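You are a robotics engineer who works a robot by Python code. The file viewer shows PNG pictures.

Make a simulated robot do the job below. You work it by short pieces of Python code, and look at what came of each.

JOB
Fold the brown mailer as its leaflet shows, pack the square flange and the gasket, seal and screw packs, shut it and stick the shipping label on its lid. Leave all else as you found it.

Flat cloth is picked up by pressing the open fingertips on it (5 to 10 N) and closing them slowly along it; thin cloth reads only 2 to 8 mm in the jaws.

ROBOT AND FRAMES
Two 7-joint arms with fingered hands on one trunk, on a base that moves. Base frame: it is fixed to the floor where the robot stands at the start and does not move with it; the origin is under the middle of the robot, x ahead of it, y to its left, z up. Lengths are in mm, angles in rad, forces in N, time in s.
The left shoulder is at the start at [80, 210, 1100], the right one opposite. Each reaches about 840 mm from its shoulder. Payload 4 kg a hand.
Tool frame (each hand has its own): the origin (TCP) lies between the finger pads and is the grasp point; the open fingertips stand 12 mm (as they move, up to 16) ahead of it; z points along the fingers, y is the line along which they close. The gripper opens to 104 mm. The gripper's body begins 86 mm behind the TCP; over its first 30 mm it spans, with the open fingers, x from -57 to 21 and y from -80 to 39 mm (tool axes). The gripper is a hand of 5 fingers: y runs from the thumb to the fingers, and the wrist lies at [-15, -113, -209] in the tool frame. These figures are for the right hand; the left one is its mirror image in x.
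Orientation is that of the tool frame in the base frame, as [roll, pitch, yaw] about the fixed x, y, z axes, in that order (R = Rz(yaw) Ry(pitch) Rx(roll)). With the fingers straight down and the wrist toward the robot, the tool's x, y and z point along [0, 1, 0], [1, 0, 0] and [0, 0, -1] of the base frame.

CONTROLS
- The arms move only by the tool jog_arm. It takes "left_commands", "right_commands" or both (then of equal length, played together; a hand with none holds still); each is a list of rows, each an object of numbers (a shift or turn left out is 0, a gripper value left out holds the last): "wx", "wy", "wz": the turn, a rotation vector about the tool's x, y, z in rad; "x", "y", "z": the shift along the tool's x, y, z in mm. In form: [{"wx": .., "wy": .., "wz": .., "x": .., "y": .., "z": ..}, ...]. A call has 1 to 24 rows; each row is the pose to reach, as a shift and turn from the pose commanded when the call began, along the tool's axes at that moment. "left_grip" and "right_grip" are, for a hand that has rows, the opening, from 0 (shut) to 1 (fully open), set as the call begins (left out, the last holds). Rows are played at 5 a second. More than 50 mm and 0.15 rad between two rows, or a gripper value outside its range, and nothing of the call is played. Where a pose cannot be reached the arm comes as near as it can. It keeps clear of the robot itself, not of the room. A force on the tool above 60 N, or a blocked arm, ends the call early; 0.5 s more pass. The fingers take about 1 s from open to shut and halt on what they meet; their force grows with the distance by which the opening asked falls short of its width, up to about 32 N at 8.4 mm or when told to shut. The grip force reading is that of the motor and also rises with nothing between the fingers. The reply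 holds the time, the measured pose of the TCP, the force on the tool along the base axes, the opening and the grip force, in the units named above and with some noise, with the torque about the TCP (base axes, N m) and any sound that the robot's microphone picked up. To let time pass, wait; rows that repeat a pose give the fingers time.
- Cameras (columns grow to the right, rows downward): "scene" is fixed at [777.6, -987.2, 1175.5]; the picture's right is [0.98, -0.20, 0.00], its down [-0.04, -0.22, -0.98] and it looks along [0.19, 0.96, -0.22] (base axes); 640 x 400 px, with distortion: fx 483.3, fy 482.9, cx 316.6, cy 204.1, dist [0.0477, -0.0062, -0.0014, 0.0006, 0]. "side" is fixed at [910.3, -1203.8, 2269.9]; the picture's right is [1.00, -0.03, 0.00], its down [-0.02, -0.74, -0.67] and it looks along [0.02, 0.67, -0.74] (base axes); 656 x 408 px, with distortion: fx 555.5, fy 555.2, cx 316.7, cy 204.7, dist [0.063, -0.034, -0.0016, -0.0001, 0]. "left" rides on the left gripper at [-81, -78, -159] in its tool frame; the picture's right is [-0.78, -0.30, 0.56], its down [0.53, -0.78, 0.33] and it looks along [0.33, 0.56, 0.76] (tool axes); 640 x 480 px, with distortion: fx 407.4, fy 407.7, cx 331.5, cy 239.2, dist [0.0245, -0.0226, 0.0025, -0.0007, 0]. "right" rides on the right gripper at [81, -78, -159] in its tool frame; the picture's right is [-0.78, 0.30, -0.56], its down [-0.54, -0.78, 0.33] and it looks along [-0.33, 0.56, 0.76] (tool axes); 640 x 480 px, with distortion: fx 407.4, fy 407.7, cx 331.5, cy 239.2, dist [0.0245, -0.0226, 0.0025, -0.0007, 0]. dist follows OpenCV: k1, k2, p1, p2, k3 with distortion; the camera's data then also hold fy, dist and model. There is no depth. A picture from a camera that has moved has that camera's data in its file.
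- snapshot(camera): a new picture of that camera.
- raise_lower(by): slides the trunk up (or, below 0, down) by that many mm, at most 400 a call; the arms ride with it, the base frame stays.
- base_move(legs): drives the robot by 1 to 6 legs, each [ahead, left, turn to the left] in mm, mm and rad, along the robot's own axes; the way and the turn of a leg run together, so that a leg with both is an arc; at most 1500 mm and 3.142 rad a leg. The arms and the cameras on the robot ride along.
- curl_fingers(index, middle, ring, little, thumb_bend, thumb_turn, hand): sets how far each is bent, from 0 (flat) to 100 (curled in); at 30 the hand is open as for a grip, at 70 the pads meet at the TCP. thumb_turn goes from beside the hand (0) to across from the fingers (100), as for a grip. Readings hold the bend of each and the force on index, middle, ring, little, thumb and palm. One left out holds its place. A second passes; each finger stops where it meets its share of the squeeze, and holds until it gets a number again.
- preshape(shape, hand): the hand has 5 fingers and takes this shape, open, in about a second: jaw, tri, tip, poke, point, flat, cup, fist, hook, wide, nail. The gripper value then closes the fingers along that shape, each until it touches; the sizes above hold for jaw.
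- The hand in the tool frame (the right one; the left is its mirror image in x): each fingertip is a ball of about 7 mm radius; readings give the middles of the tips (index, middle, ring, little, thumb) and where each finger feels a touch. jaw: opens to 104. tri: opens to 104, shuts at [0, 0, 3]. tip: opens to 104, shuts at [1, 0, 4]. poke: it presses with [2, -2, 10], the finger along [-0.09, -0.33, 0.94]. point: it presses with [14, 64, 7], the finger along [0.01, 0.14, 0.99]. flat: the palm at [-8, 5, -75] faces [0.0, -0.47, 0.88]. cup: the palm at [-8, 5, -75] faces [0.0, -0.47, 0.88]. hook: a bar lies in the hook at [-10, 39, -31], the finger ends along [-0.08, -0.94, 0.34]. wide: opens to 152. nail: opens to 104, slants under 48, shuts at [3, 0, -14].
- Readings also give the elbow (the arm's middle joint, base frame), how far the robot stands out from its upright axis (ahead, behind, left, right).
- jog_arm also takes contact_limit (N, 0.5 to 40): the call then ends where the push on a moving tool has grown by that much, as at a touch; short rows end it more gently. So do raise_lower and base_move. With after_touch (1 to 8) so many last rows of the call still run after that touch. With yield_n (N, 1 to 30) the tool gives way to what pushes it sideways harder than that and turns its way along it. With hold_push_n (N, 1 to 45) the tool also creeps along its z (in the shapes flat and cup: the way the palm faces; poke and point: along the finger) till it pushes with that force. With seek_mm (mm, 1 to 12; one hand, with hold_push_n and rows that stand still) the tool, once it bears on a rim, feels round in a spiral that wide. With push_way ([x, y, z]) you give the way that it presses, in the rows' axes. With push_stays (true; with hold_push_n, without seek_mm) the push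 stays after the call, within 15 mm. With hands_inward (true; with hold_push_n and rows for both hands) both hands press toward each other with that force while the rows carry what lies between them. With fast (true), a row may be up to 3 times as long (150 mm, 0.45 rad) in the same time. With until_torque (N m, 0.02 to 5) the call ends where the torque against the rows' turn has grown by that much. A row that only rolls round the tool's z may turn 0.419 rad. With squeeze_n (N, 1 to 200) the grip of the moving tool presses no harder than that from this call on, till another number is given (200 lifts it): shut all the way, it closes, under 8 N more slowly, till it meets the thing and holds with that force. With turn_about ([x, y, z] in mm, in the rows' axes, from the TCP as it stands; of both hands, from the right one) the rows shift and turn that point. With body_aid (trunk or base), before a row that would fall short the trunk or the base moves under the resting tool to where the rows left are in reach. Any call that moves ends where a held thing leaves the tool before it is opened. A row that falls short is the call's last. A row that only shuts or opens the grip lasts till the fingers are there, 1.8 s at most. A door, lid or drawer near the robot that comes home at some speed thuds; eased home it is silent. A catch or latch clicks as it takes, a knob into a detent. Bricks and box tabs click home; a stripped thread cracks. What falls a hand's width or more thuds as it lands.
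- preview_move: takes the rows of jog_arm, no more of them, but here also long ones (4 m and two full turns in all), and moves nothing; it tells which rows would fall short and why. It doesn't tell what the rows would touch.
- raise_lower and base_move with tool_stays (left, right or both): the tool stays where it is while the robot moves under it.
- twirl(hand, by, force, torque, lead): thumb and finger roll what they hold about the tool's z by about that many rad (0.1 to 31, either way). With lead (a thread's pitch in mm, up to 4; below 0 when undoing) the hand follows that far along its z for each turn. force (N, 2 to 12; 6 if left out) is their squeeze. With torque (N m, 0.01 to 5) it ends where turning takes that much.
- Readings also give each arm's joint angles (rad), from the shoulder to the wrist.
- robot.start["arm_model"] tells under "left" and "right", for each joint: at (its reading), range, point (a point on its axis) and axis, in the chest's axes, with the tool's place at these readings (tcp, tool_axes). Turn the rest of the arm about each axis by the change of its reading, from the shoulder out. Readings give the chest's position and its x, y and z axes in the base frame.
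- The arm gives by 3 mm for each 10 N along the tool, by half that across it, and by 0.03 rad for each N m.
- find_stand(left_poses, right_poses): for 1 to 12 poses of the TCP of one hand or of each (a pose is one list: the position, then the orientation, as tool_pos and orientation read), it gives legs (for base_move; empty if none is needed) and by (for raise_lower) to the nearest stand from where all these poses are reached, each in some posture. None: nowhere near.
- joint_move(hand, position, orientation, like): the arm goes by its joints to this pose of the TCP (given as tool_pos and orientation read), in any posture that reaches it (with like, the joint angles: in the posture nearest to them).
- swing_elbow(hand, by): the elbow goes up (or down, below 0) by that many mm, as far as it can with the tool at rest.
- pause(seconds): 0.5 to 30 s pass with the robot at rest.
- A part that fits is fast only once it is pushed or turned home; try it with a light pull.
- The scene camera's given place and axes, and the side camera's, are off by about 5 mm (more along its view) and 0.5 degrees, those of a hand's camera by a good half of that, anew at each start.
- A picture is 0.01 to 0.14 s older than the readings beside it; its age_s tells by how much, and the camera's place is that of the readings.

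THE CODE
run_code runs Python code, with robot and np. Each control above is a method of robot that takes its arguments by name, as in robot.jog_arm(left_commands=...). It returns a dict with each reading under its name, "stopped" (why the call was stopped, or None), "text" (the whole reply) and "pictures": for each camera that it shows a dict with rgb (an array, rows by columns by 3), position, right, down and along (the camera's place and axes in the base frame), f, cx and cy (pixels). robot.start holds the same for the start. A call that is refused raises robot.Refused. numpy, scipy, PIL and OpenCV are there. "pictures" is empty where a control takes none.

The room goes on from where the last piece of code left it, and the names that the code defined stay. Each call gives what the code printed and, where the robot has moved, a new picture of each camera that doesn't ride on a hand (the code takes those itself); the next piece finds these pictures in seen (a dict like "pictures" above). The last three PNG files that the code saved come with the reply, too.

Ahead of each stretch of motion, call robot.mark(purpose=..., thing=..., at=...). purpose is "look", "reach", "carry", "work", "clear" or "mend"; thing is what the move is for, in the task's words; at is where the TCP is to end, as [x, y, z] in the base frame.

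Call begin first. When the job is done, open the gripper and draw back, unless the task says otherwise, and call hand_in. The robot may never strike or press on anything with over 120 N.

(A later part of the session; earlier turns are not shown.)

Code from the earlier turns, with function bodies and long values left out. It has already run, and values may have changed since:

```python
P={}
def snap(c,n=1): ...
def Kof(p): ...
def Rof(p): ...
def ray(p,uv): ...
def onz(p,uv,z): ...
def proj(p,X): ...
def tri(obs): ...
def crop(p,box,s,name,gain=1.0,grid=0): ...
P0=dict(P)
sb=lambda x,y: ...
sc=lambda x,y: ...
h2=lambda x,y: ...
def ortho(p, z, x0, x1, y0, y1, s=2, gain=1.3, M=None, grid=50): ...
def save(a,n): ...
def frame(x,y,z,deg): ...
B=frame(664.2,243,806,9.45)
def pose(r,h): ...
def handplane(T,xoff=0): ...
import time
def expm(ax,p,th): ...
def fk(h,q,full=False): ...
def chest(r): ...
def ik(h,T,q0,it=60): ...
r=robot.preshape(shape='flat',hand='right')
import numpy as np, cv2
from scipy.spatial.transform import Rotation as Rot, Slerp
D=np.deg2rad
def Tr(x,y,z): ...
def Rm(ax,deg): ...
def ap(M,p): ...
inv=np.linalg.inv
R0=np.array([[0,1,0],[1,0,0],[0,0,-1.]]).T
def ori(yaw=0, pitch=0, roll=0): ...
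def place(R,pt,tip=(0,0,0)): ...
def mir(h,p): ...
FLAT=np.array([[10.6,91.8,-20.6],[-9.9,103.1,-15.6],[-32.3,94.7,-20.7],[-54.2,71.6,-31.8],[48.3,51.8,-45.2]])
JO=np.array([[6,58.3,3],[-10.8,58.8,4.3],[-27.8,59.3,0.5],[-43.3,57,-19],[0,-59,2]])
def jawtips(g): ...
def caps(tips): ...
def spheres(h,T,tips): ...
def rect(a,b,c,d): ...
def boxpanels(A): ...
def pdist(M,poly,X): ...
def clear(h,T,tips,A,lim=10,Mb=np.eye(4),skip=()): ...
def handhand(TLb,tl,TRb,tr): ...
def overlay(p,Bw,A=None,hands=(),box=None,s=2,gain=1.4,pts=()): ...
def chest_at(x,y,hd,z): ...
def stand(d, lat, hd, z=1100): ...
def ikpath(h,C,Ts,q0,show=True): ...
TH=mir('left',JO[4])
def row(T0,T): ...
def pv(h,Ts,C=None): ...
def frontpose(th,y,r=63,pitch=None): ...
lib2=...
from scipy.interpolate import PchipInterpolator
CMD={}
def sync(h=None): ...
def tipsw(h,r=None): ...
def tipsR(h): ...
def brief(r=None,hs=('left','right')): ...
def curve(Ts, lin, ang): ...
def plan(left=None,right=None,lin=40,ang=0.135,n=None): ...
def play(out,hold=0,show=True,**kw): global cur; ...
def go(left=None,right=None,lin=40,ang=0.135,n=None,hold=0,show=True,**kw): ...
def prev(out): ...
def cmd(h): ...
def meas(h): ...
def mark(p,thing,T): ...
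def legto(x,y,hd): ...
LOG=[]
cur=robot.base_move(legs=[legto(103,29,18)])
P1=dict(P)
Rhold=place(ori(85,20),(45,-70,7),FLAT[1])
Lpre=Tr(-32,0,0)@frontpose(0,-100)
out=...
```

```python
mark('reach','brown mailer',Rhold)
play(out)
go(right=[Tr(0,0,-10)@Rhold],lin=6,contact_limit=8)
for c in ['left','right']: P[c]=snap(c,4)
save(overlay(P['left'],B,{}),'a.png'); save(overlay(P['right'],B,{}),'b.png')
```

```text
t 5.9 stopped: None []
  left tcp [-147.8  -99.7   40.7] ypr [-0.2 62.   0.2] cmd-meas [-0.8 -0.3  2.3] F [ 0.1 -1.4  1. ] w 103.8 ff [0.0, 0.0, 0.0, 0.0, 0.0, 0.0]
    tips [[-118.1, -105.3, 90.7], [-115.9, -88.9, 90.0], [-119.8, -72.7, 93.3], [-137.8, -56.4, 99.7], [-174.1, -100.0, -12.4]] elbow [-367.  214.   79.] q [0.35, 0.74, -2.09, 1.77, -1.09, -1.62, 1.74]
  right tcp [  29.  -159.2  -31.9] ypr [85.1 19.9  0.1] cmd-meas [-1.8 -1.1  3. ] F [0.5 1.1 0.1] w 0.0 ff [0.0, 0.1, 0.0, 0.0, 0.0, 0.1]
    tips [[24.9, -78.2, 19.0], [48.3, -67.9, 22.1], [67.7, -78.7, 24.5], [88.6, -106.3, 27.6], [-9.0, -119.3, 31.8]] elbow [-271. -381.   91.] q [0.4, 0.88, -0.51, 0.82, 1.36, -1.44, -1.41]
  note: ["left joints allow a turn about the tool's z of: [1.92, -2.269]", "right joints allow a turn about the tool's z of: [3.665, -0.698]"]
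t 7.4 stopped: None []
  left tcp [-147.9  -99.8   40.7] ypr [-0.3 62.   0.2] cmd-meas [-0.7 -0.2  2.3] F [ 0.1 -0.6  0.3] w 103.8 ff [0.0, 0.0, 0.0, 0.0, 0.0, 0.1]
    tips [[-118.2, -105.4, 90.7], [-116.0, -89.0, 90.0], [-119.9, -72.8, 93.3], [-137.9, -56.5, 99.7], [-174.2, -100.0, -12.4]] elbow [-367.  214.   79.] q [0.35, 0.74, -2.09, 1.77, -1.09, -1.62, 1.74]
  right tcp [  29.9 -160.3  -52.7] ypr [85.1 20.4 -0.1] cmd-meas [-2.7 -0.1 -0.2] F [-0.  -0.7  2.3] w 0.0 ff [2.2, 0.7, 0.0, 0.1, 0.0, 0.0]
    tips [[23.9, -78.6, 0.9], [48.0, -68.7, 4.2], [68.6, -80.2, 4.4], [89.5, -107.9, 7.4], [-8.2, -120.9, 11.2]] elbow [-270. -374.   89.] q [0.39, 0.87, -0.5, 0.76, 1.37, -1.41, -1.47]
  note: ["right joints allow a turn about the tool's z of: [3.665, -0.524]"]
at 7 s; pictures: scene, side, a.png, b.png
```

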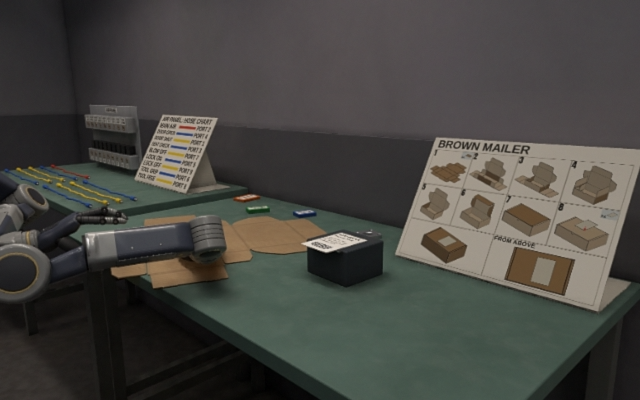

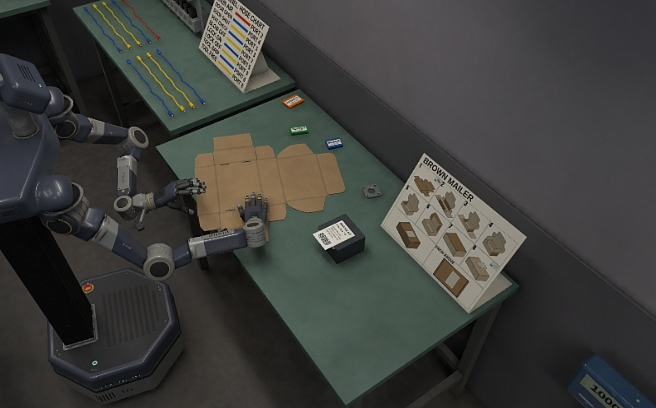

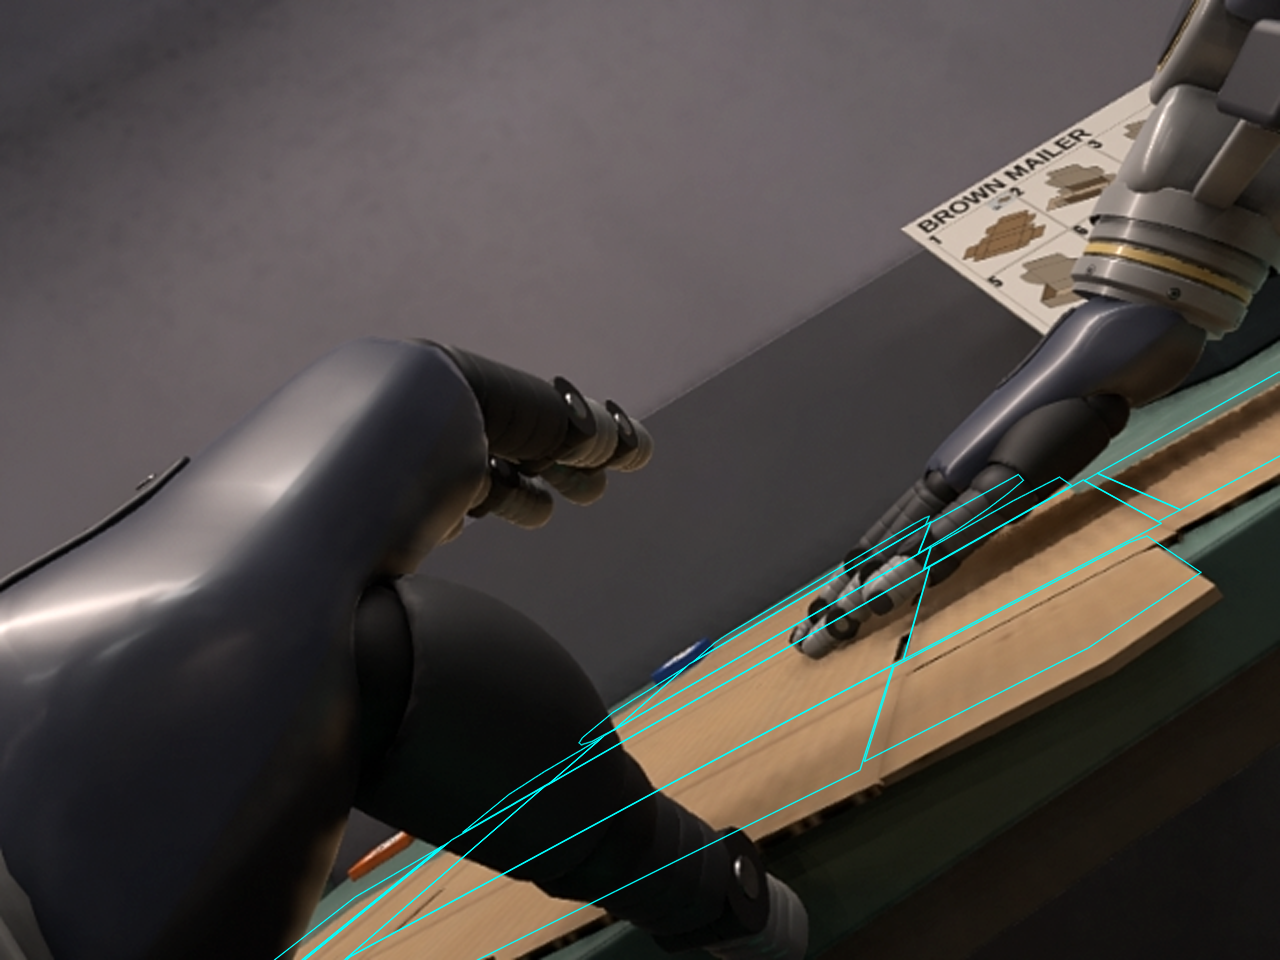

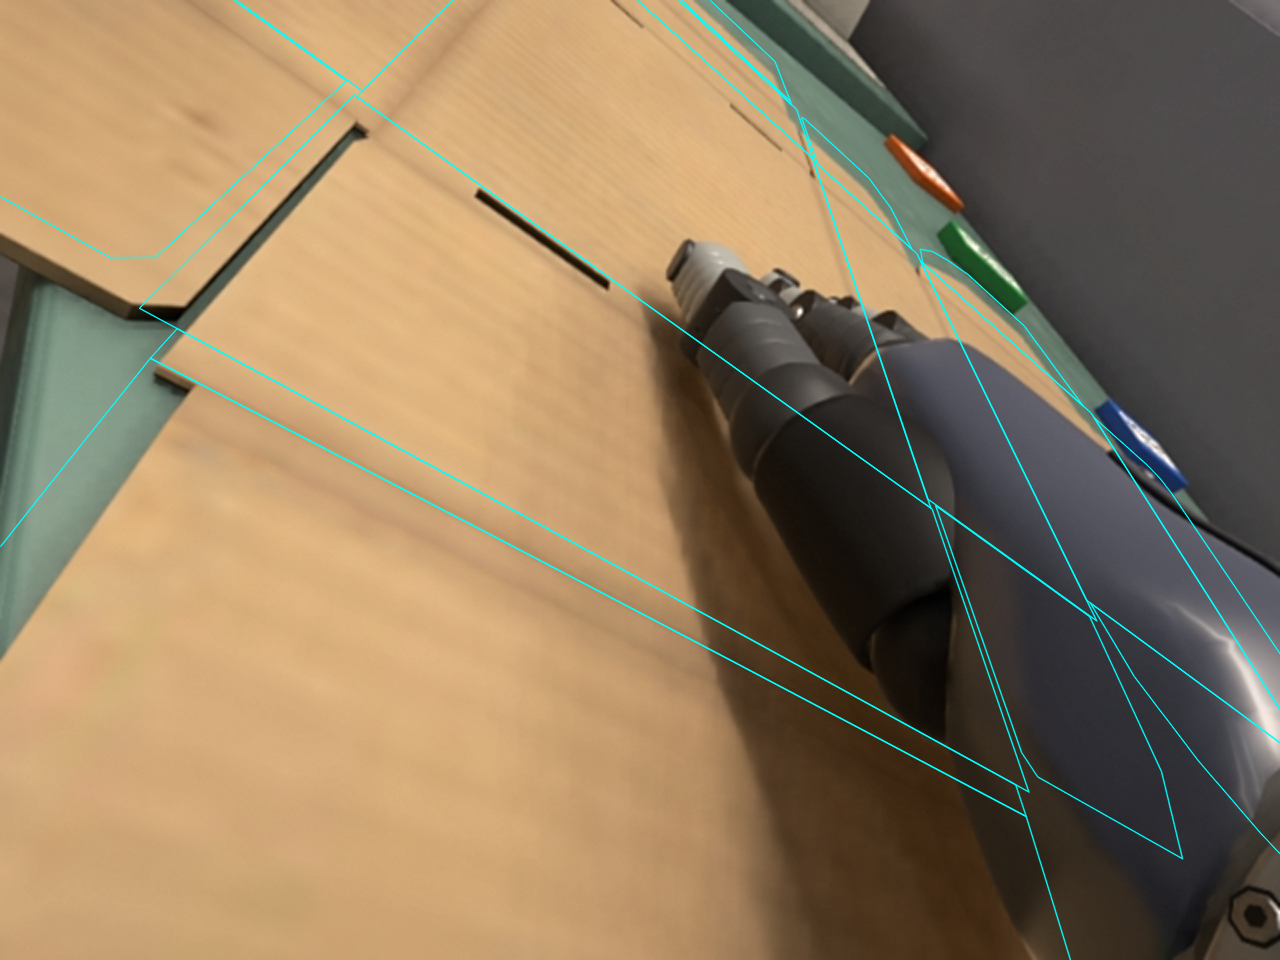

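```python
P2=dict(P)
print(cur['right_fingertips'],cur['right_bend'])
from scipy.optimize import least_squares
def brown(p):
    a=p['f32']; return np.clip(((a[...,0]-a[...,1])/(a.sum(-1)/3+8)-0.02)/0.2,0,1)*np.clip((a[...,0]-35)/50,0,1)
def slotc(p,guess,rad):
    a=p['f32'][...,0]; u,v=guess; u0,v0=int(max(0,u-rad)),int(max(0,v-rad)); w=a[v0:int(v+rad),u0:int(u+rad)]
    bg=np.median(w); m=(w<bg*0.72).astype(np.uint8); n,lab,st,ce=cv2.connectedComponentsWithStats(m)
    k=1+np.argmin([np.hypot(ce[i][0]+u0-u,ce[i][1]+v0-v) for i in range(1,n)])
    mm=cv2.dilate((lab==k).astype(np.uint8),np.ones((3,3)))>0; ww=np.clip((bg-w)/(bg*0.45),0,1)*mm
    Y,X=np.mgrid[:w.shape[0],:w.shape[1]]; return (u0+(ww*X).sum()/ww.sum(),v0+(ww*Y).sum()/ww.sum())
OBS=[]
def ob(cam,p,name,uv,sig=0.7): OBS.append((cam,p,name,np.array(uv,float),sig))
for n,g in dict(FL=(803,568),BL=(732,467),FR=(1176,259),BR=(1053,181)).items(): ob('left',P0['left'],n,slotc(P0['left'],h2(*g),20),.5)
for n,g in dict(FL=(1185,398),BL=(1103,268)).items(): ob('left',P1['left'],n,slotc(P1['left'],h2(*g),22),.5)
for n,g in dict(FR=(197,661),BR=(331,515)).items(): ob('right',P1['right'],n,slotc(P1['right'],h2(*g),24),.5)
ob('right',P2['right'],'FR',h2(541,238),1.5); ob('right',P2['right'],'BL',h2(756,128),1.5)
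for n,a,b in [('FL',(447,506),(342,263)),('BL',(580,489),(499,246)),('FR',(482,780),(372,398)),('BR',(623,761),(560,376))]:
    ob('side',P0['side'],n,sb(*a),.4); ob('scene',P0['scene'],n,sc(*b),.4)
# corners
ob('side',P0['side'],'IrB',sb(712,968),.5); ob('scene',P0['scene'],'IrB',sc(692,488),.5); ob('right',P0['right'],'IrB',h2(369,228)); ob('right',P1['right'],'IrB',h2(618,664))
ob('side',P0['side'],'IrF',sb(452,1004),.5); ob('scene',P0['scene'],'IrF',sc(316,541),.5); ob('right',P0['right'],'IrF',h2(263,444)); ob('right',P1['right'],'IrF',h2(470,943))
ob('side',P0['side'],'IlB',sb(600,319),.5); ob('scene',P0['scene'],'IlB',sc(525,174),.5); ob('left',P0['left'],'IlB',h2(534,597)); ob('left',P1['left'],'IlB',h2(800,372))
ob('side',P0['side'],'IlF',sb(380,346),.5); ob('scene',P0['scene'],'IlF',sc(272,198),.5); ob('left',P1['left'],'IlF',h2(873,589))
ob('left',P0['left'],'Wl',h2(537,324)); ob('left',P1['left'],'Wl',h2(851,69)); ob('side',P0['side'],'Wl',sb(931,380),.5)
ob('right',P1['right'],'Wr',h2(642,319)); ob('side',P0['side'],'Wr',sb(1038,783),.5)
ob('left',P2['left'],'Fcr',h2(881,779),1.5); ob('left',P0['left'],'Fcl',h2(927,754))
ob('right',P2['right'],'SrF',h2(156,368),1.5); ob('right',P1['right'],'SrF',h2(302,860)); ob('right',P0['right'],'SrF',h2(58,379)); ob('left',P1['left'],'SlF',h2(1033,542)); ob('left',P0['left'],'SlF',h2(727,716))
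cams=['left','right','scene','side']
def corr(p,c):
    q=dict(p); R=Rof(p); Rn=Rot.from_rotvec(c[3:]).as_matrix()@R
    q['position']=np.array(p['position'])+R.T@c[:3]; q['right'],q['down'],q['along']=Rn; return q
def model(d):
    sx,sy,ix,iy,wx,wy,fx,fy,ox,oy=d
    return dict(FL=(-sx,sy),BL=(sx,sy),FR=(-sx,-sy),BR=(sx,-sy),IrB=(ix,-iy),IrF=(-ix,-iy),IlB=(ix,iy),IlF=(-ix,iy),Wl=(wx,wy),Wr=(wx,-wy),Fcr=(-fx,-fy),Fcl=(-fx,fy),SrF=(-ox,-oy),SlF=(-ox,oy))
def res(x):
    Bm=frame(*x[:4]); m=model(x[4:14]); o=[]
    for cam,p,n,uv,s in OBS:
        c=x[14+6*cams.index(cam):][:6]; o+=list((proj(corr(p,c),ap(Bm,[*m[n],0]))[0]-uv)/s)
    for i,c in enumerate(cams):
        k=0.55 if i<2 else 1; o+=list(x[14+6*i:][:3]/(np.array([3,3,6])*k))+list(x[17+6*i:][:3]/(0.006*k))
    return np.array(o)
x0=np.r_[664,243,803,9.45,42,120,73,287,281,184,157,123,80,204,np.zeros(24)]
s=least_squares(res,x0,loss='soft_l1',x_scale=np.r_[np.ones(14),np.tile([1,1,1,.002,.002,.002],4)])
np.set_printoptions(precision=2); print(s.x[:14]); 
for i,c in enumerate(cams): print(c,s.x[14+6*i:][:3],np.rad2deg(s.x[17+6*i:][:3]))
print([(o[0],o[2],res(s.x)[2*i:2*i+2].round(1).tolist()) for i,o in enumerate(OBS) if abs(res(s.x)[2*i:2*i+2]).max()>1.5])
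print(np.sqrt(np.diag(np.linalg.inv(s.jac.T@s.jac)))[:4]); np.set_printoptions(precision=1)
```

```text
[[13.0, 94.5, -22.1], [-10.2, 106.8, -21.0], [-31.7, 97.8, -24.6], [-54.9, 74.6, -36.3], [41.3, 56.0, -47.4]] [0.0, 0.0, 0.0, 1.0, 70.0, 0.0]
[665.62 241.14 802.88   9.47  41.91 119.6   73.06 284.87 281.09 182.95 155.63 123.33  80.02 203.86]
left [ 0.24 -0.19  3.61] [-0.19 -0.25 -0.04]
right [-0.04 -1.87 -4.28] [-0.07  0.04 -0.16]
scene [1.68 1.35 1.75] [ 0.14  0.15 -0.08]
side [ 0.41  0.7  -2.48] [ 0.05 -0.12  0.2 ]
[('right', 'IrB', [1.2, -2.3]), ('scene', 'IlB', [-1.8, 0.3]), ('right', 'SrF', [2.3, 0.2])]
[0.73 0.72 0.94 0.09]
at 7 s; pictures: none, as the robot has not moved
```

```python
CC={c:s.x[14+6*i:][:6].copy() for i,c in enumerate(cams)}
_snap=snap
def snap(c,n=4): return corr(_snap(c,n),CC[c])
B=frame(666,241,801.5,9.47); B0=B.copy()
FLAT=np.array(cur['right_fingertips']); sync()
def frontpose(th,y,r=63,pitch=None):
    if pitch is None: pitch=np.interp(th,[0,40,120],[65,60,10])
    t=D(th); c=np.array([-79.5-r*np.cos(t)-9*np.sin(t),y,-1+r*np.sin(t)-9*np.cos(t)])
    return place(ori(0,pitch),c,TH)
def looks(cs=('left','right'),A=None,n=4,**k):
    for c,f in zip(cs,'abc'):
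        P[c]=snap(c,n)
        if c=='side': save(overlay(P[c],B,A,box=(130,60,400,280),s=5,**k),f+'.png')
        elif c=='scene': save(overlay(P[c],B,A,box=(40,90,400,320),s=4,**k),f+'.png')
        else: save(overlay(P[c],B,A,**k),f+'.png')
mark('work','brown mailer',frontpose(110,-10))
Rh=Tr(0,0,-4)@cmd('right')
go(left=[place(ori(0,65),(-163,-108,-17),TH),place(ori(0,65),(-150,-110,-17),TH)],right=[Rh],lin=15)
go(left=[frontpose(0,-110,69),frontpose(15,-110,69),frontpose(30,-108,68)],lin=12,hold=2)
looks(('left','right'),{'F':30})
```

```text
t 8.3 stopped: None []
  left tcp [-126.2 -110.5   38. ] ypr [ 0.6 64.7 -0.7] cmd-meas [-0.7  0.5 -0.7] F [-0.5  0.6 -1.2] w 104.0 ff [0.0, 0.1, 0.1, 0.1, 0.3, 0.0]
    tips [[-98.9, -115.8, 89.4], [-96.7, -99.4, 88.7], [-100.7, -83.2, 91.6], [-119.0, -66.8, 97.1], [-149.8, -110.6, -16.8]] elbow [-363.  199.   80.] q [0.26, 0.72, -2.01, 1.64, -1.12, -1.58, 1.81]
  right tcp [  28.3 -158.2  -51.6] ypr [85.  20.7 -0.1] cmd-meas [ 0.1  0.2 -0.6] F [ 0.9 -0.2  3.7] w 0.0 ff [0.2, 2.2, 1.0, 0.0, 0.0, 0.1]
    tips [[23.0, -75.7, 7.7], [46.4, -65.6, 7.3], [67.4, -76.9, 6.9], [87.8, -106.2, 8.8], [-9.9, -119.0, 12.4]] elbow [-274. -374.   90.] q [0.39, 0.87, -0.49, 0.76, 1.37, -1.41, -1.49]
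  note: ["left joints allow a turn about the tool's z of: [2.094, -1.92]", "right joints allow a turn about the tool's z of: [3.665, -0.524]"]
t 10.0 stopped: None []
  left tcp [-115.9 -109.    78.4] ypr [ 0.3 61.3 -0.6] cmd-meas [-0.3  1.  -0.5] F [-3.6 -1.2 -2.4] w 98.2 ff [0.0, 0.0, 0.0, 0.0, 4.1, 0.0]
    tips [[-85.7, -114.4, 128.1], [-83.4, -98.0, 127.2], [-87.2, -81.8, 130.4], [-105.1, -65.4, 137.0], [-144.2, -110.6, 25.5]] elbow [-358.  206.   90.] q [0.28, 0.78, -1.9, 1.78, -0.99, -1.53, 1.66]
  right tcp [  28.1 -157.8  -48.4] ypr [84.8 21.3 -0.1] cmd-meas [ 0.3 -0.2 -3.8] F [-0.9  0.8  9.1] w 0.0 ff [2.3, 4.1, 0.1, 0.0, 2.7, 0.1]
    tips [[23.2, -76.0, 11.9], [47.1, -66.4, 9.7], [68.7, -79.1, 8.4], [87.8, -106.7, 12.6], [-8.5, -118.3, 16.4]] elbow [-273. -374.   94.] q [0.39, 0.87, -0.49, 0.75, 1.38, -1.41, -1.48]
  note: ["left joints allow a turn about the tool's z of: [1.745, -3.316]"]
at 10 s; pictures: scene, side, a.png, b.png
```

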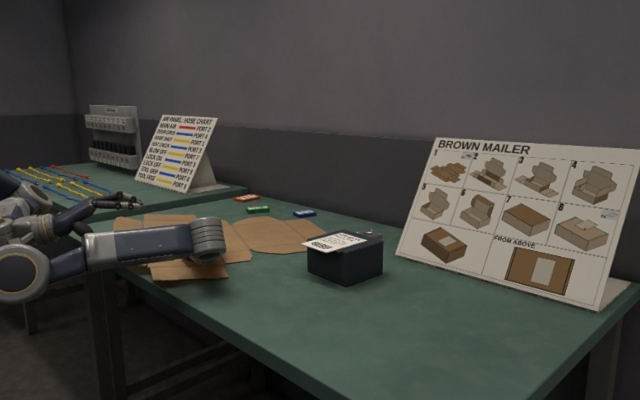

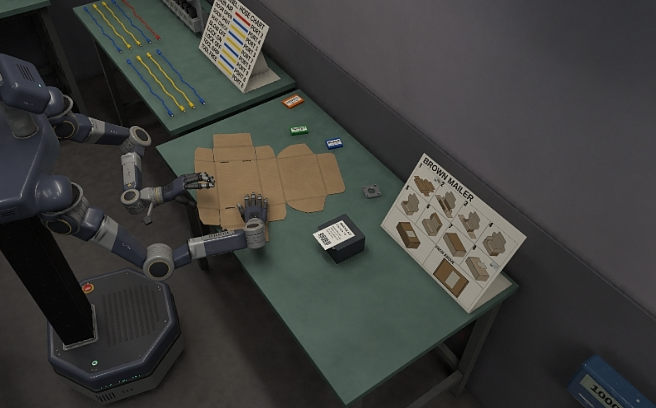

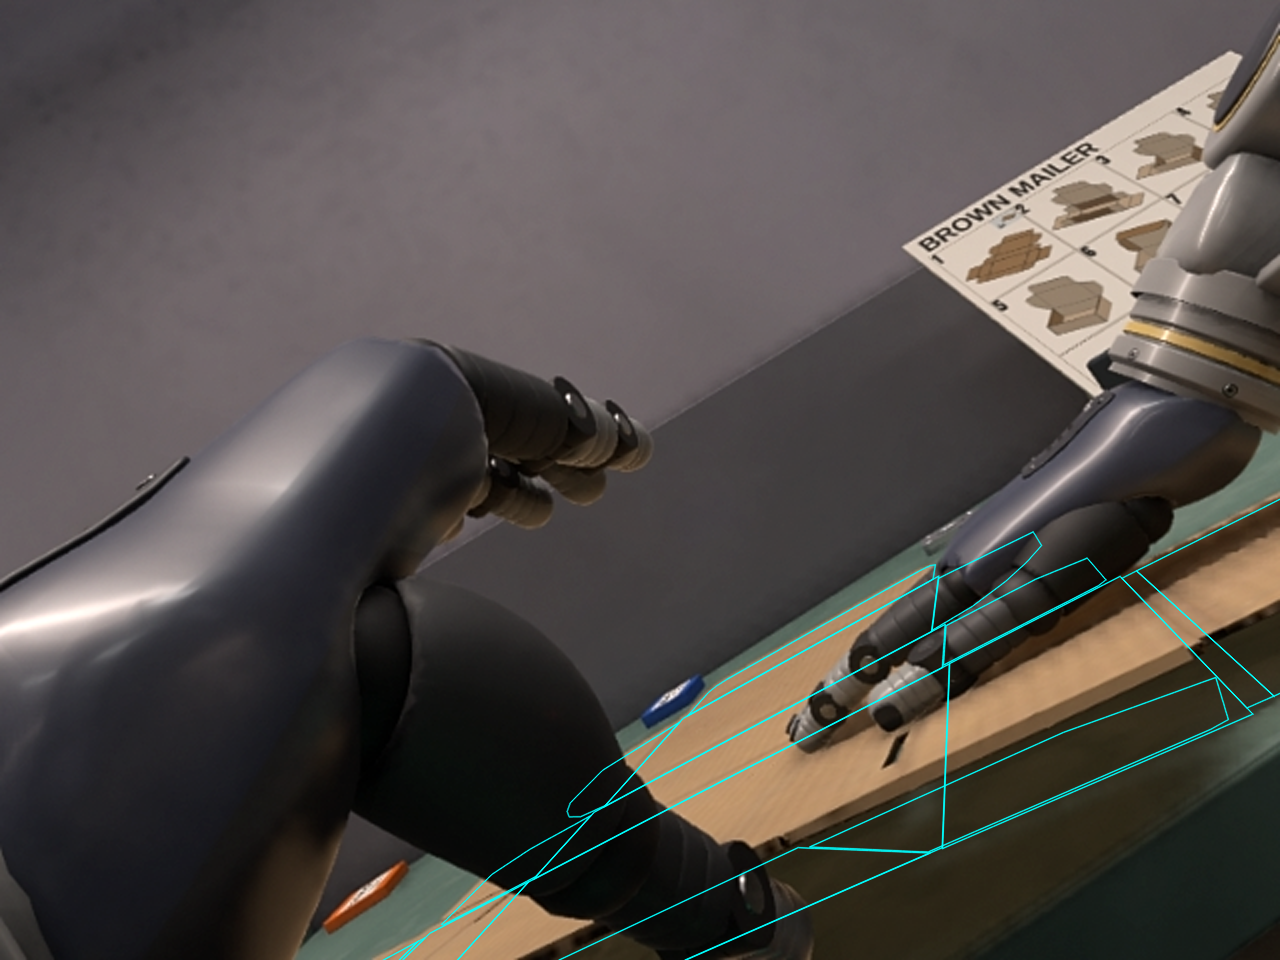

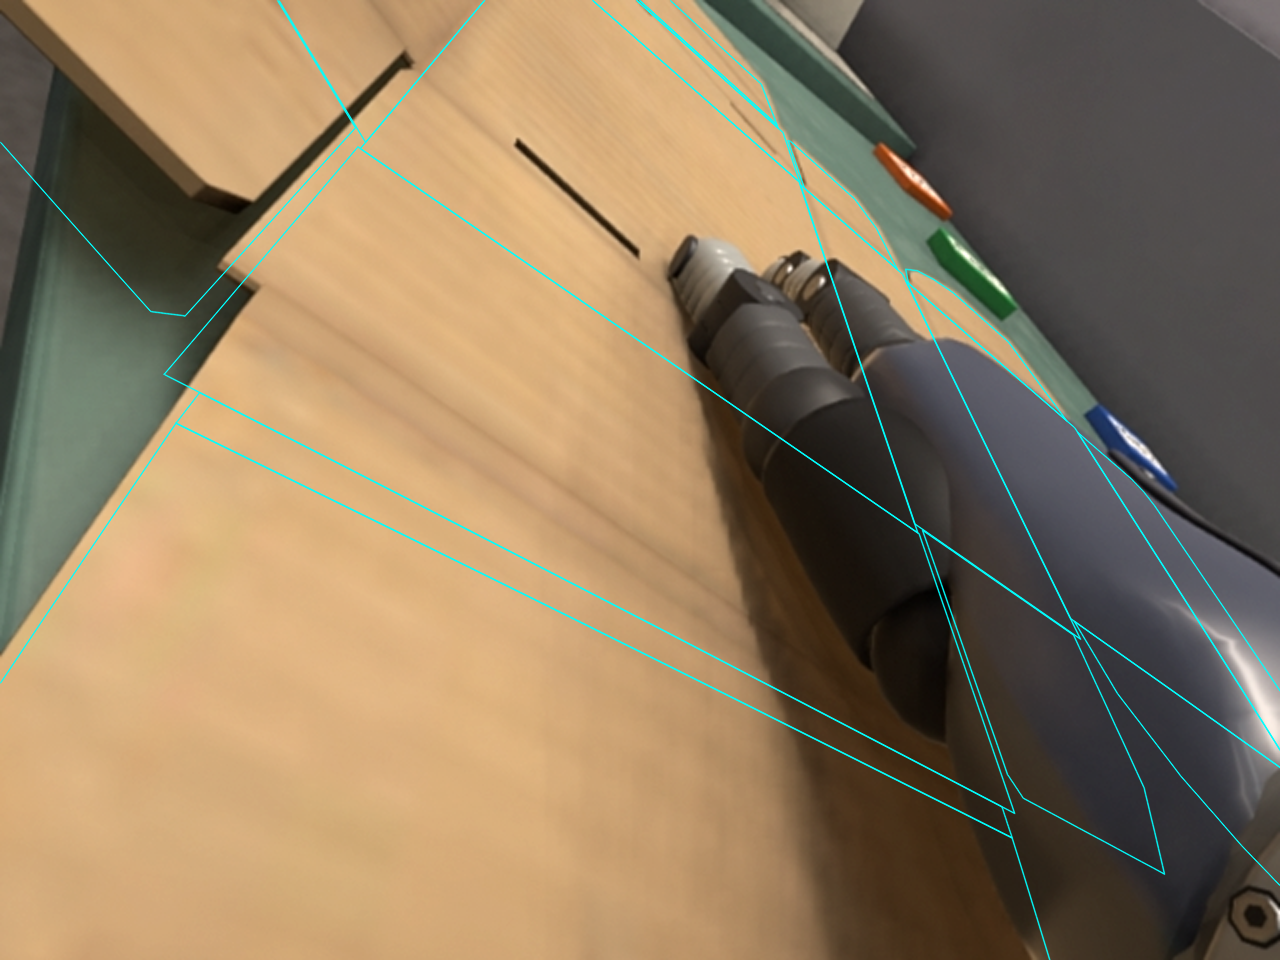

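```python
Rh=Tr(0,0,-8)@cmd('right')
go(right=[Rh],lin=5,show=False)
go(left=[frontpose(45,-100,68),frontpose(62,-85,67)],lin=12,hold=2)
looks(('left','right','side'),{'F':62})
```

```text
t 12.9 stopped: None []
  left tcp [-80.8 -83.4  99.6] ypr [-0.  46.  -0.2] cmd-meas [ 1.3 -1.6 -1.7] F [-3.3 -1.7 -3.1] w 98.9 ff [0.0, 0.1, 0.1, 0.0, 4.1, 0.0]
    tips [[-38.5, -88.9, 139.5], [-36.6, -72.6, 138.2], [-39.4, -56.3, 142.3], [-54.9, -40.0, 153.4], [-120.3, -83.2, 56.0]] elbow [-347.  225.  109.] q [0.33, 0.88, -1.65, 1.89, -0.54, -1.42, 1.41]
  right tcp [  30.4 -155.6  -50.7] ypr [84.5 22.3 -0.2] cmd-meas [-2.  -2.4 -9.5] F [ 2.2  4.8 14.8] w 96.0 ff [6.4, 6.8, 1.1, 0.0, 0.5, 0.0]
    tips [[25.6, -75.3, 9.0], [48.9, -66.2, 8.4], [69.7, -78.1, 9.1], [90.2, -105.9, 11.3], [-8.0, -117.9, 12.0]] elbow [-270. -374.   94.] q [0.38, 0.87, -0.48, 0.74, 1.39, -1.4, -1.51]
  note: ["left joints allow a turn about the tool's z of: [1.396, -3.316]"]
at 13 s; pictures: scene, side, a.png, b.png, c.png
```

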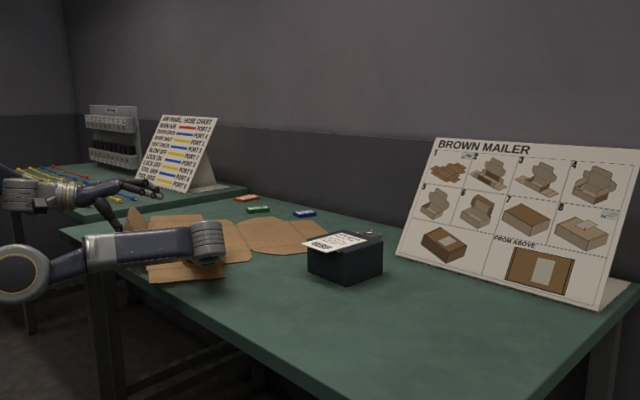

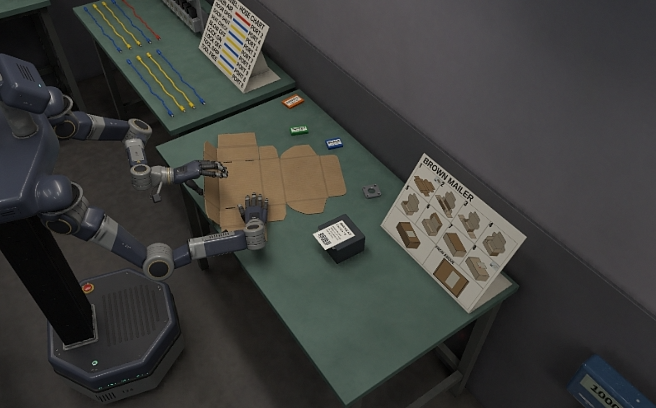

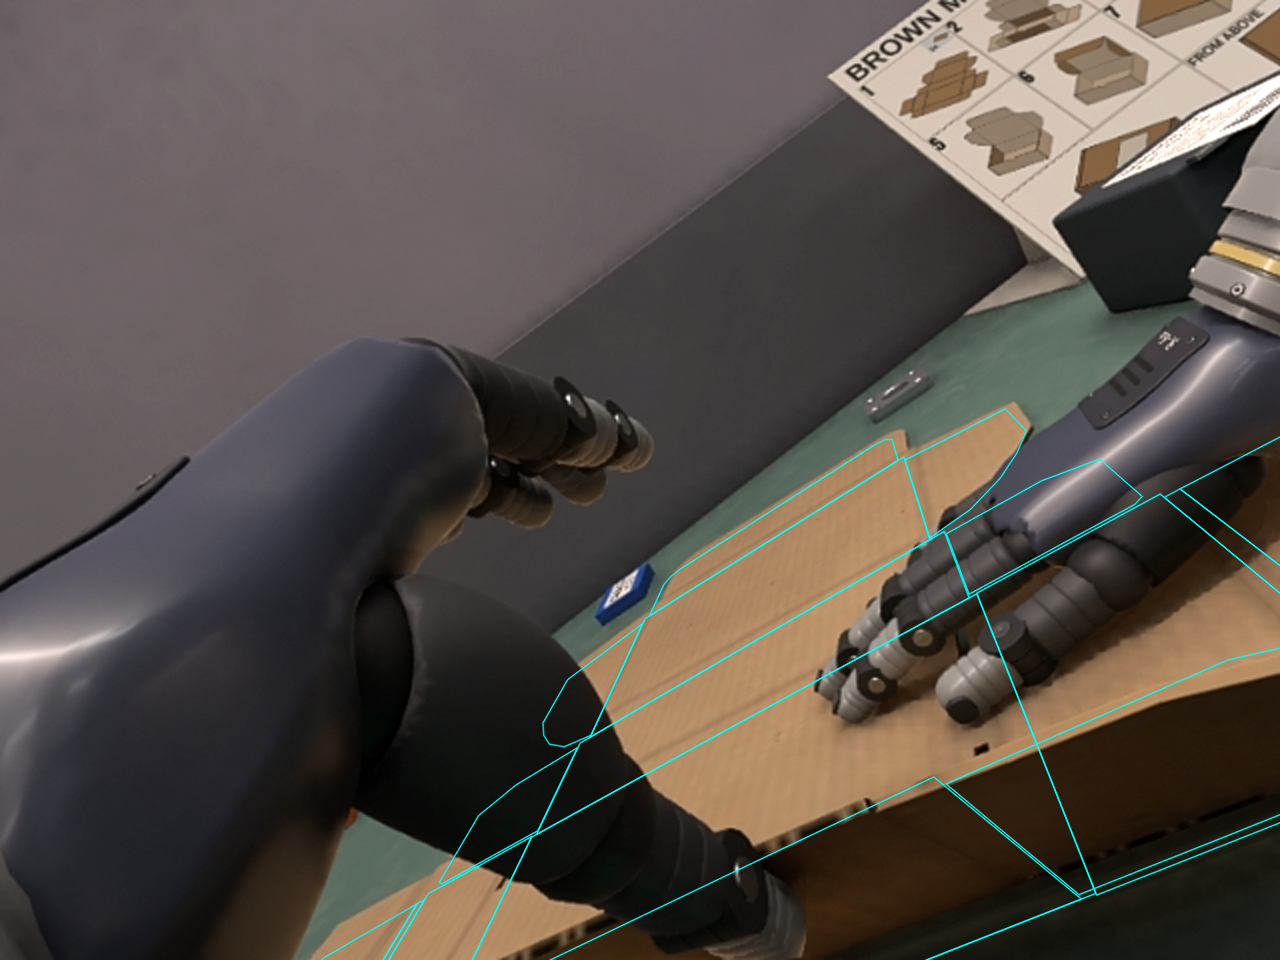

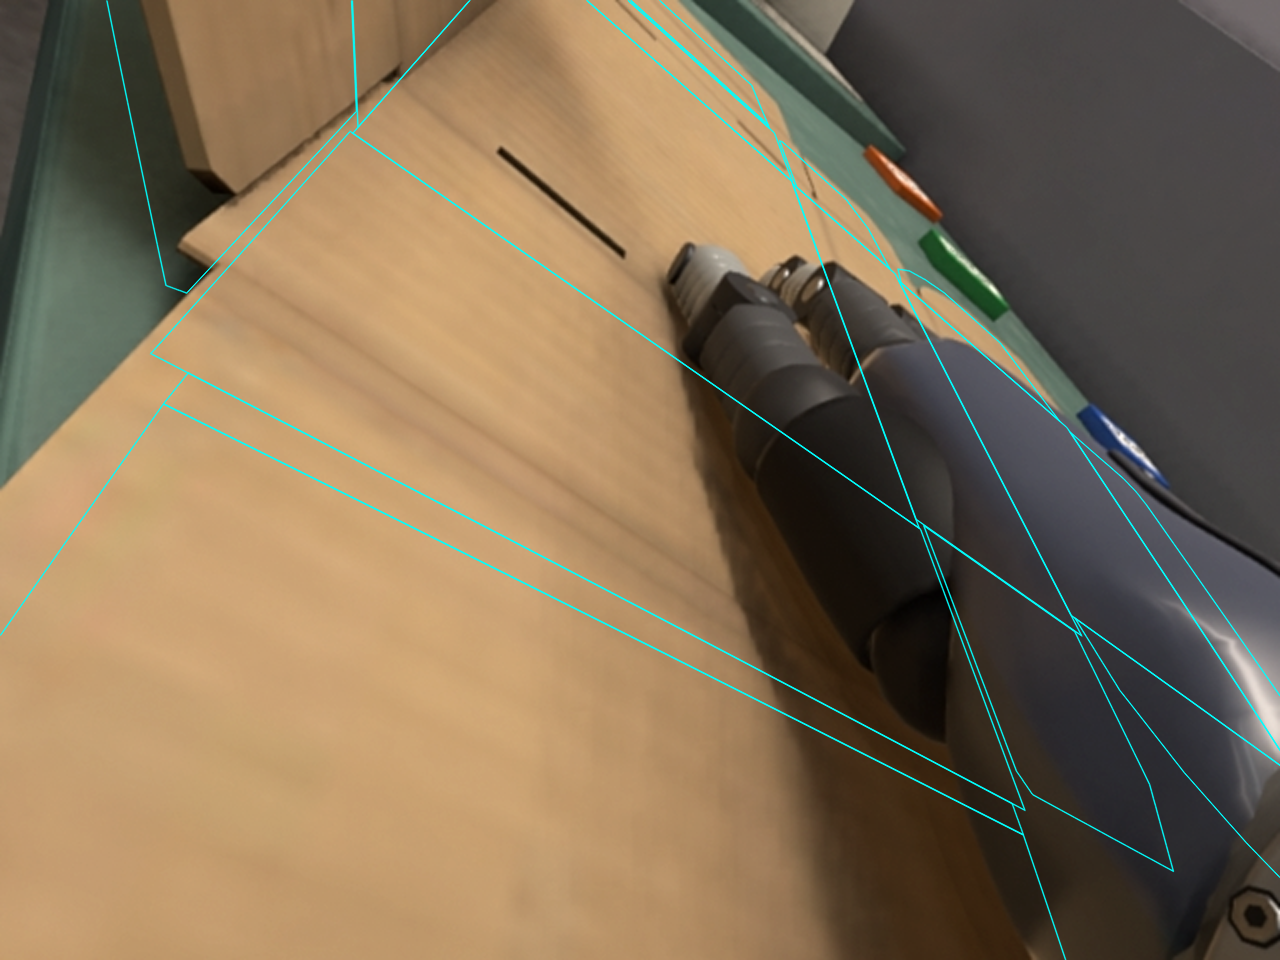

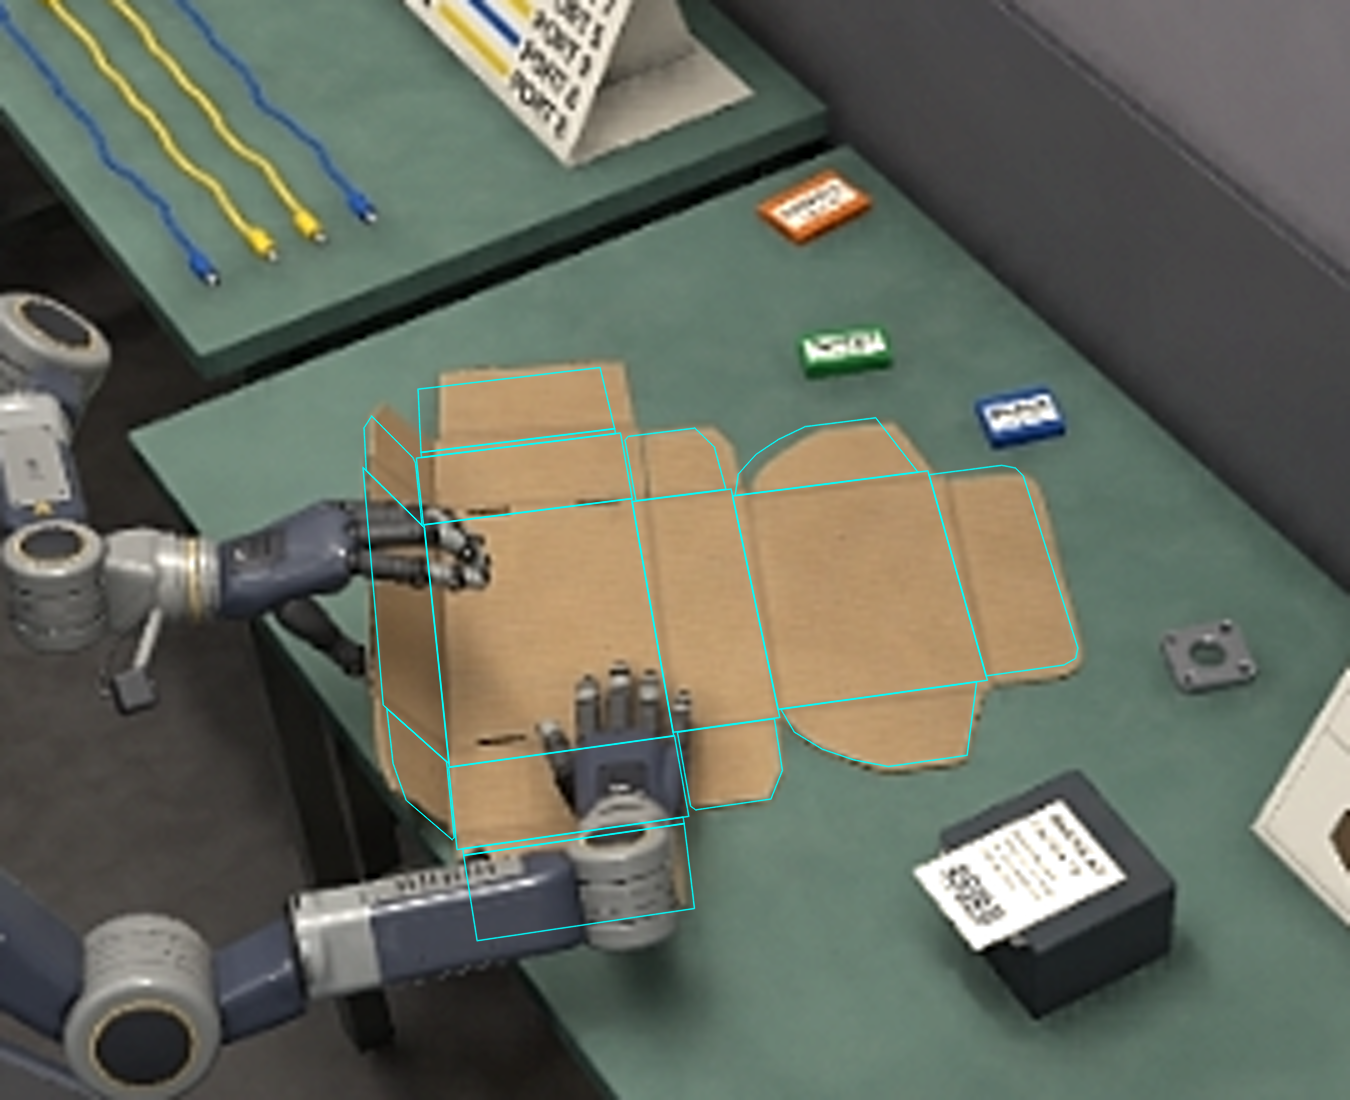

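```python
lib3=r'''
from scipy.optimize import least_squares
from scipy.ndimage import map_coordinates
def classes(p):
    a=cv2.GaussianBlur(p['f32'],(0,0),0.5); r,g,b=a[...,0],a[...,1],a[...,2]; s=r+g+b+12
    rg=(r-g)/s; gb=(g-b)/s
    br=(rg>0.03)&(gb>0.035)&(rg<0.2); gr=(rg<-0.025)&(gb<0.08)&(gb>-0.01)
    return br,gr,a
def fproj(p,X):
    c=(X-p['position'])@Rof(p).T; z=np.maximum(c[:,2],1e-3); x=c[:,0]/z; y=c[:,1]/z; k1,k2,p1,p2,_=p['dist']; r2=np.minimum(x*x+y*y,1.6); f=1+k1*r2+k2*r2*r2
    return np.c_[p['f']*(x*f+2*p1*x*y+p2*(r2+2*x*x))+p['cx'],p['fy']*(y*f+p1*(r2+2*y*y)+2*p2*x*y)+p['cy']],c[:,2]
POSE=('x','y','z','yaw','pit','rol')
def bpose(A): return Tr(A.get('x',0),A.get('y',0),A.get('z',0))@Rm('z',A.get('yaw',0))@Rm('y',A.get('pit',0))@Rm('x',A.get('rol',0))
def edgepts(A,step=8):
    Pn=boxpanels(A); Mb=bpose(A); X=[];Tn=[];N=[]
    for n,(M,poly) in Pn.items():
        W=ap(Mb@M,np.c_[poly,np.zeros(len(poly))])
        for i in range(len(W)):
            a,b=W[i],W[(i+1)%len(W)]; k=max(1,int(np.linalg.norm(poly[i]-poly[(i+1)%len(W)])/step)); t=(np.arange(k)+.5)/k
            X.append(a+(b-a)*t[:,None]); Tn.append(np.tile((b-a)/np.linalg.norm(b-a),(k,1))); N+=[n]*k
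    return np.vstack(X),np.vstack(Tn),N
def sil(p,A):
    m=np.zeros(p['rgb'].shape[:2],np.uint8); Mb=B@bpose(A)
    for n,(M,poly) in boxpanels(A).items():
        W=ap(Mb@M,np.c_[poly,np.zeros(len(poly))]); W=np.vstack([np.linspace(W[i],W[(i+1)%len(W)],8,endpoint=False) for i in range(len(W))])
        uv,z=fproj(p,W); k=z>15
        if k.sum()>2: cv2.fillPoly(m,[np.round(np.clip(uv[k],-3000,3000)*8).astype(np.int32)],1,8,3)
    return m
def corner(A,n,xy): return ap(bpose(A)@boxpanels(A)[n][0],[xy[0],xy[1],0])
def fit(A,free,ps,man=(),rng=(14,9,6,4,3),prior=20,verbose=True):
    A=dict(A); A0=dict(A); Cl=[classes(p) for p in ps]
    for rr in rng:
        X,Tn,N=edgepts(A); Xw=ap(B,X); M=[]
        for p,(br,gr,a) in zip(ps,Cl):
            uv,z=fproj(p,Xw); uv2,_=fproj(p,ap(B,X+Tn)); t=uv2-uv; ln=np.linalg.norm(t,axis=1)+1e-9; nr=np.c_[-t[:,1],t[:,0]]/ln[:,None]; m=sil(p,A); H,Wd=m.shape
            sc_=p['f']/np.maximum(z,1); idx=[];tg=[];nn=[];ww=[]
            for i in np.where((z>30)&(uv[:,0]>4)&(uv[:,0]<Wd-5)&(uv[:,1]>4)&(uv[:,1]<H-5)&(ln>0.25*sc_))[0]:
                a1=m[int(round(uv[i,1]+2.5*nr[i,1])),int(round(uv[i,0]+2.5*nr[i,0]))]; a2=m[int(round(uv[i,1]-2.5*nr[i,1])),int(round(uv[i,0]-2.5*nr[i,0]))]
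                if a1==a2: continue
                n_=nr[i]*(1 if a2 else -1); L=max(3,rr*sc_[i]); s=np.arange(-L-2,L+2.01,0.5); q=uv[i]+s[:,None]*n_; qi=np.round(q).astype(int)
                okk=(qi[:,0]>=0)&(qi[:,0]<Wd)&(qi[:,1]>=0)&(qi[:,1]<H); qi=np.clip(qi,0,[Wd-1,H-1])
                b=br[qi[:,1],qi[:,0]]&okk; g=gr[qi[:,1],qi[:,0]]&okk
                js=[j for j in range(2,len(s)-6) if b[j] and b[j-2] and not b[j+1] and g[j+1:j+7].any() and not b[j+1:j+5].any()]
                if not js: continue
                j=min(js,key=lambda j:abs(s[j])); j2=j+1+np.argmax(g[j+1:j+7]); idx.append(i); tg.append(uv[i]+n_*((s[j]+s[j2])/2-0.35)); nn.append(n_); ww.append(1/np.hypot(0.5,1.2*sc_[i]))
            M.append((p,np.array(idx,int),np.array(tg).reshape(-1,2),np.array(nn).reshape(-1,2),np.array(ww)))
        def rs(v):
            Aa=dict(A); Aa.update(zip(free,v)); X=ap(B,edgepts(Aa)[0]); o=[(((fproj(p,X[i])[0]-tg)*nn).sum(1)*w) for p,i,tg,nn,w in M if len(i)]
            for p,n,xy,uv in man: o.append((fproj(p,ap(B,corner(Aa,n,xy))[None])[0][0]-uv)*2)
            o.append((v-np.array([A0.get(k,0) for k in free]))/prior)
            return np.concatenate(o)
        so=least_squares(rs,np.array([A.get(k,0.) for k in free],float),loss='soft_l1',diff_step=None,max_nfev=25); A.update(zip(free,so.x))
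    if verbose:
        sd=np.sqrt(np.diag(np.linalg.inv(so.jac.T@so.jac+1e-9*np.eye(len(free)))))
        print('fit',{k:'%.1f(%.1f)'%(A[k],e) for k,e in zip(free,sd)},'n',[len(m[1]) for m in M],'med',round(float(np.median(abs(so.fun))),2))
    return A
def show(cs,A,**k):
    for c,f in zip(cs,'abc'):
        Bw=B@bpose(A) if A is not None else B
        if c=='side': save(overlay(P[c],Bw,A,box=(150,70,380,270),s=5,**k),f+'.png')
        elif c=='scene': save(overlay(P[c],Bw,A,box=(70,90,350,310),s=4.5,**k),f+'.png')
        else: save(overlay(P[c],Bw,A,s=1.6,**k),f+'.png')
def allsnap(n=3):
    for c in cams: P[c]=snap(c,n)
    return [P[c] for c in cams]
def rebase(A):
    global B
    B=B@Tr(A.get('x',0),A.get('y',0),0)@Rm('z',A.get('yaw',0)); return {k:v for k,v in A.items() if k not in ('x','y','yaw')}
'''
exec(lib3)
ps=allsnap(); t=time.time()
A=fit(dict(F=52,yaw=-2.5,x=3,z=5,pit=4,K=4),['x','y','z','yaw','pit','rol','F','K','Fl','Fr','Sl','Sr'],ps); print(time.time()-t)
show(['side','right','scene'],A)
```

```text
fit {'x': '6.5(0.2)', 'y': '3.8(0.5)', 'z': '4.8(0.5)', 'yaw': '-2.7(0.1)', 'pit': '1.8(0.3)', 'rol': '0.1(0.1)', 'F': '52.6(0.5)', 'K': '2.0(0.3)', 'Fl': '1.4(0.9)', 'Fr': '-1.6(1.0)', 'Sl': '0.3(0.2)', 'Sr': '-0.6(0.4)'} n [90, 71, 178, 212] med 0.62
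3.9870707988739014
at 13 s; pictures: a.png, b.png, c.png
```

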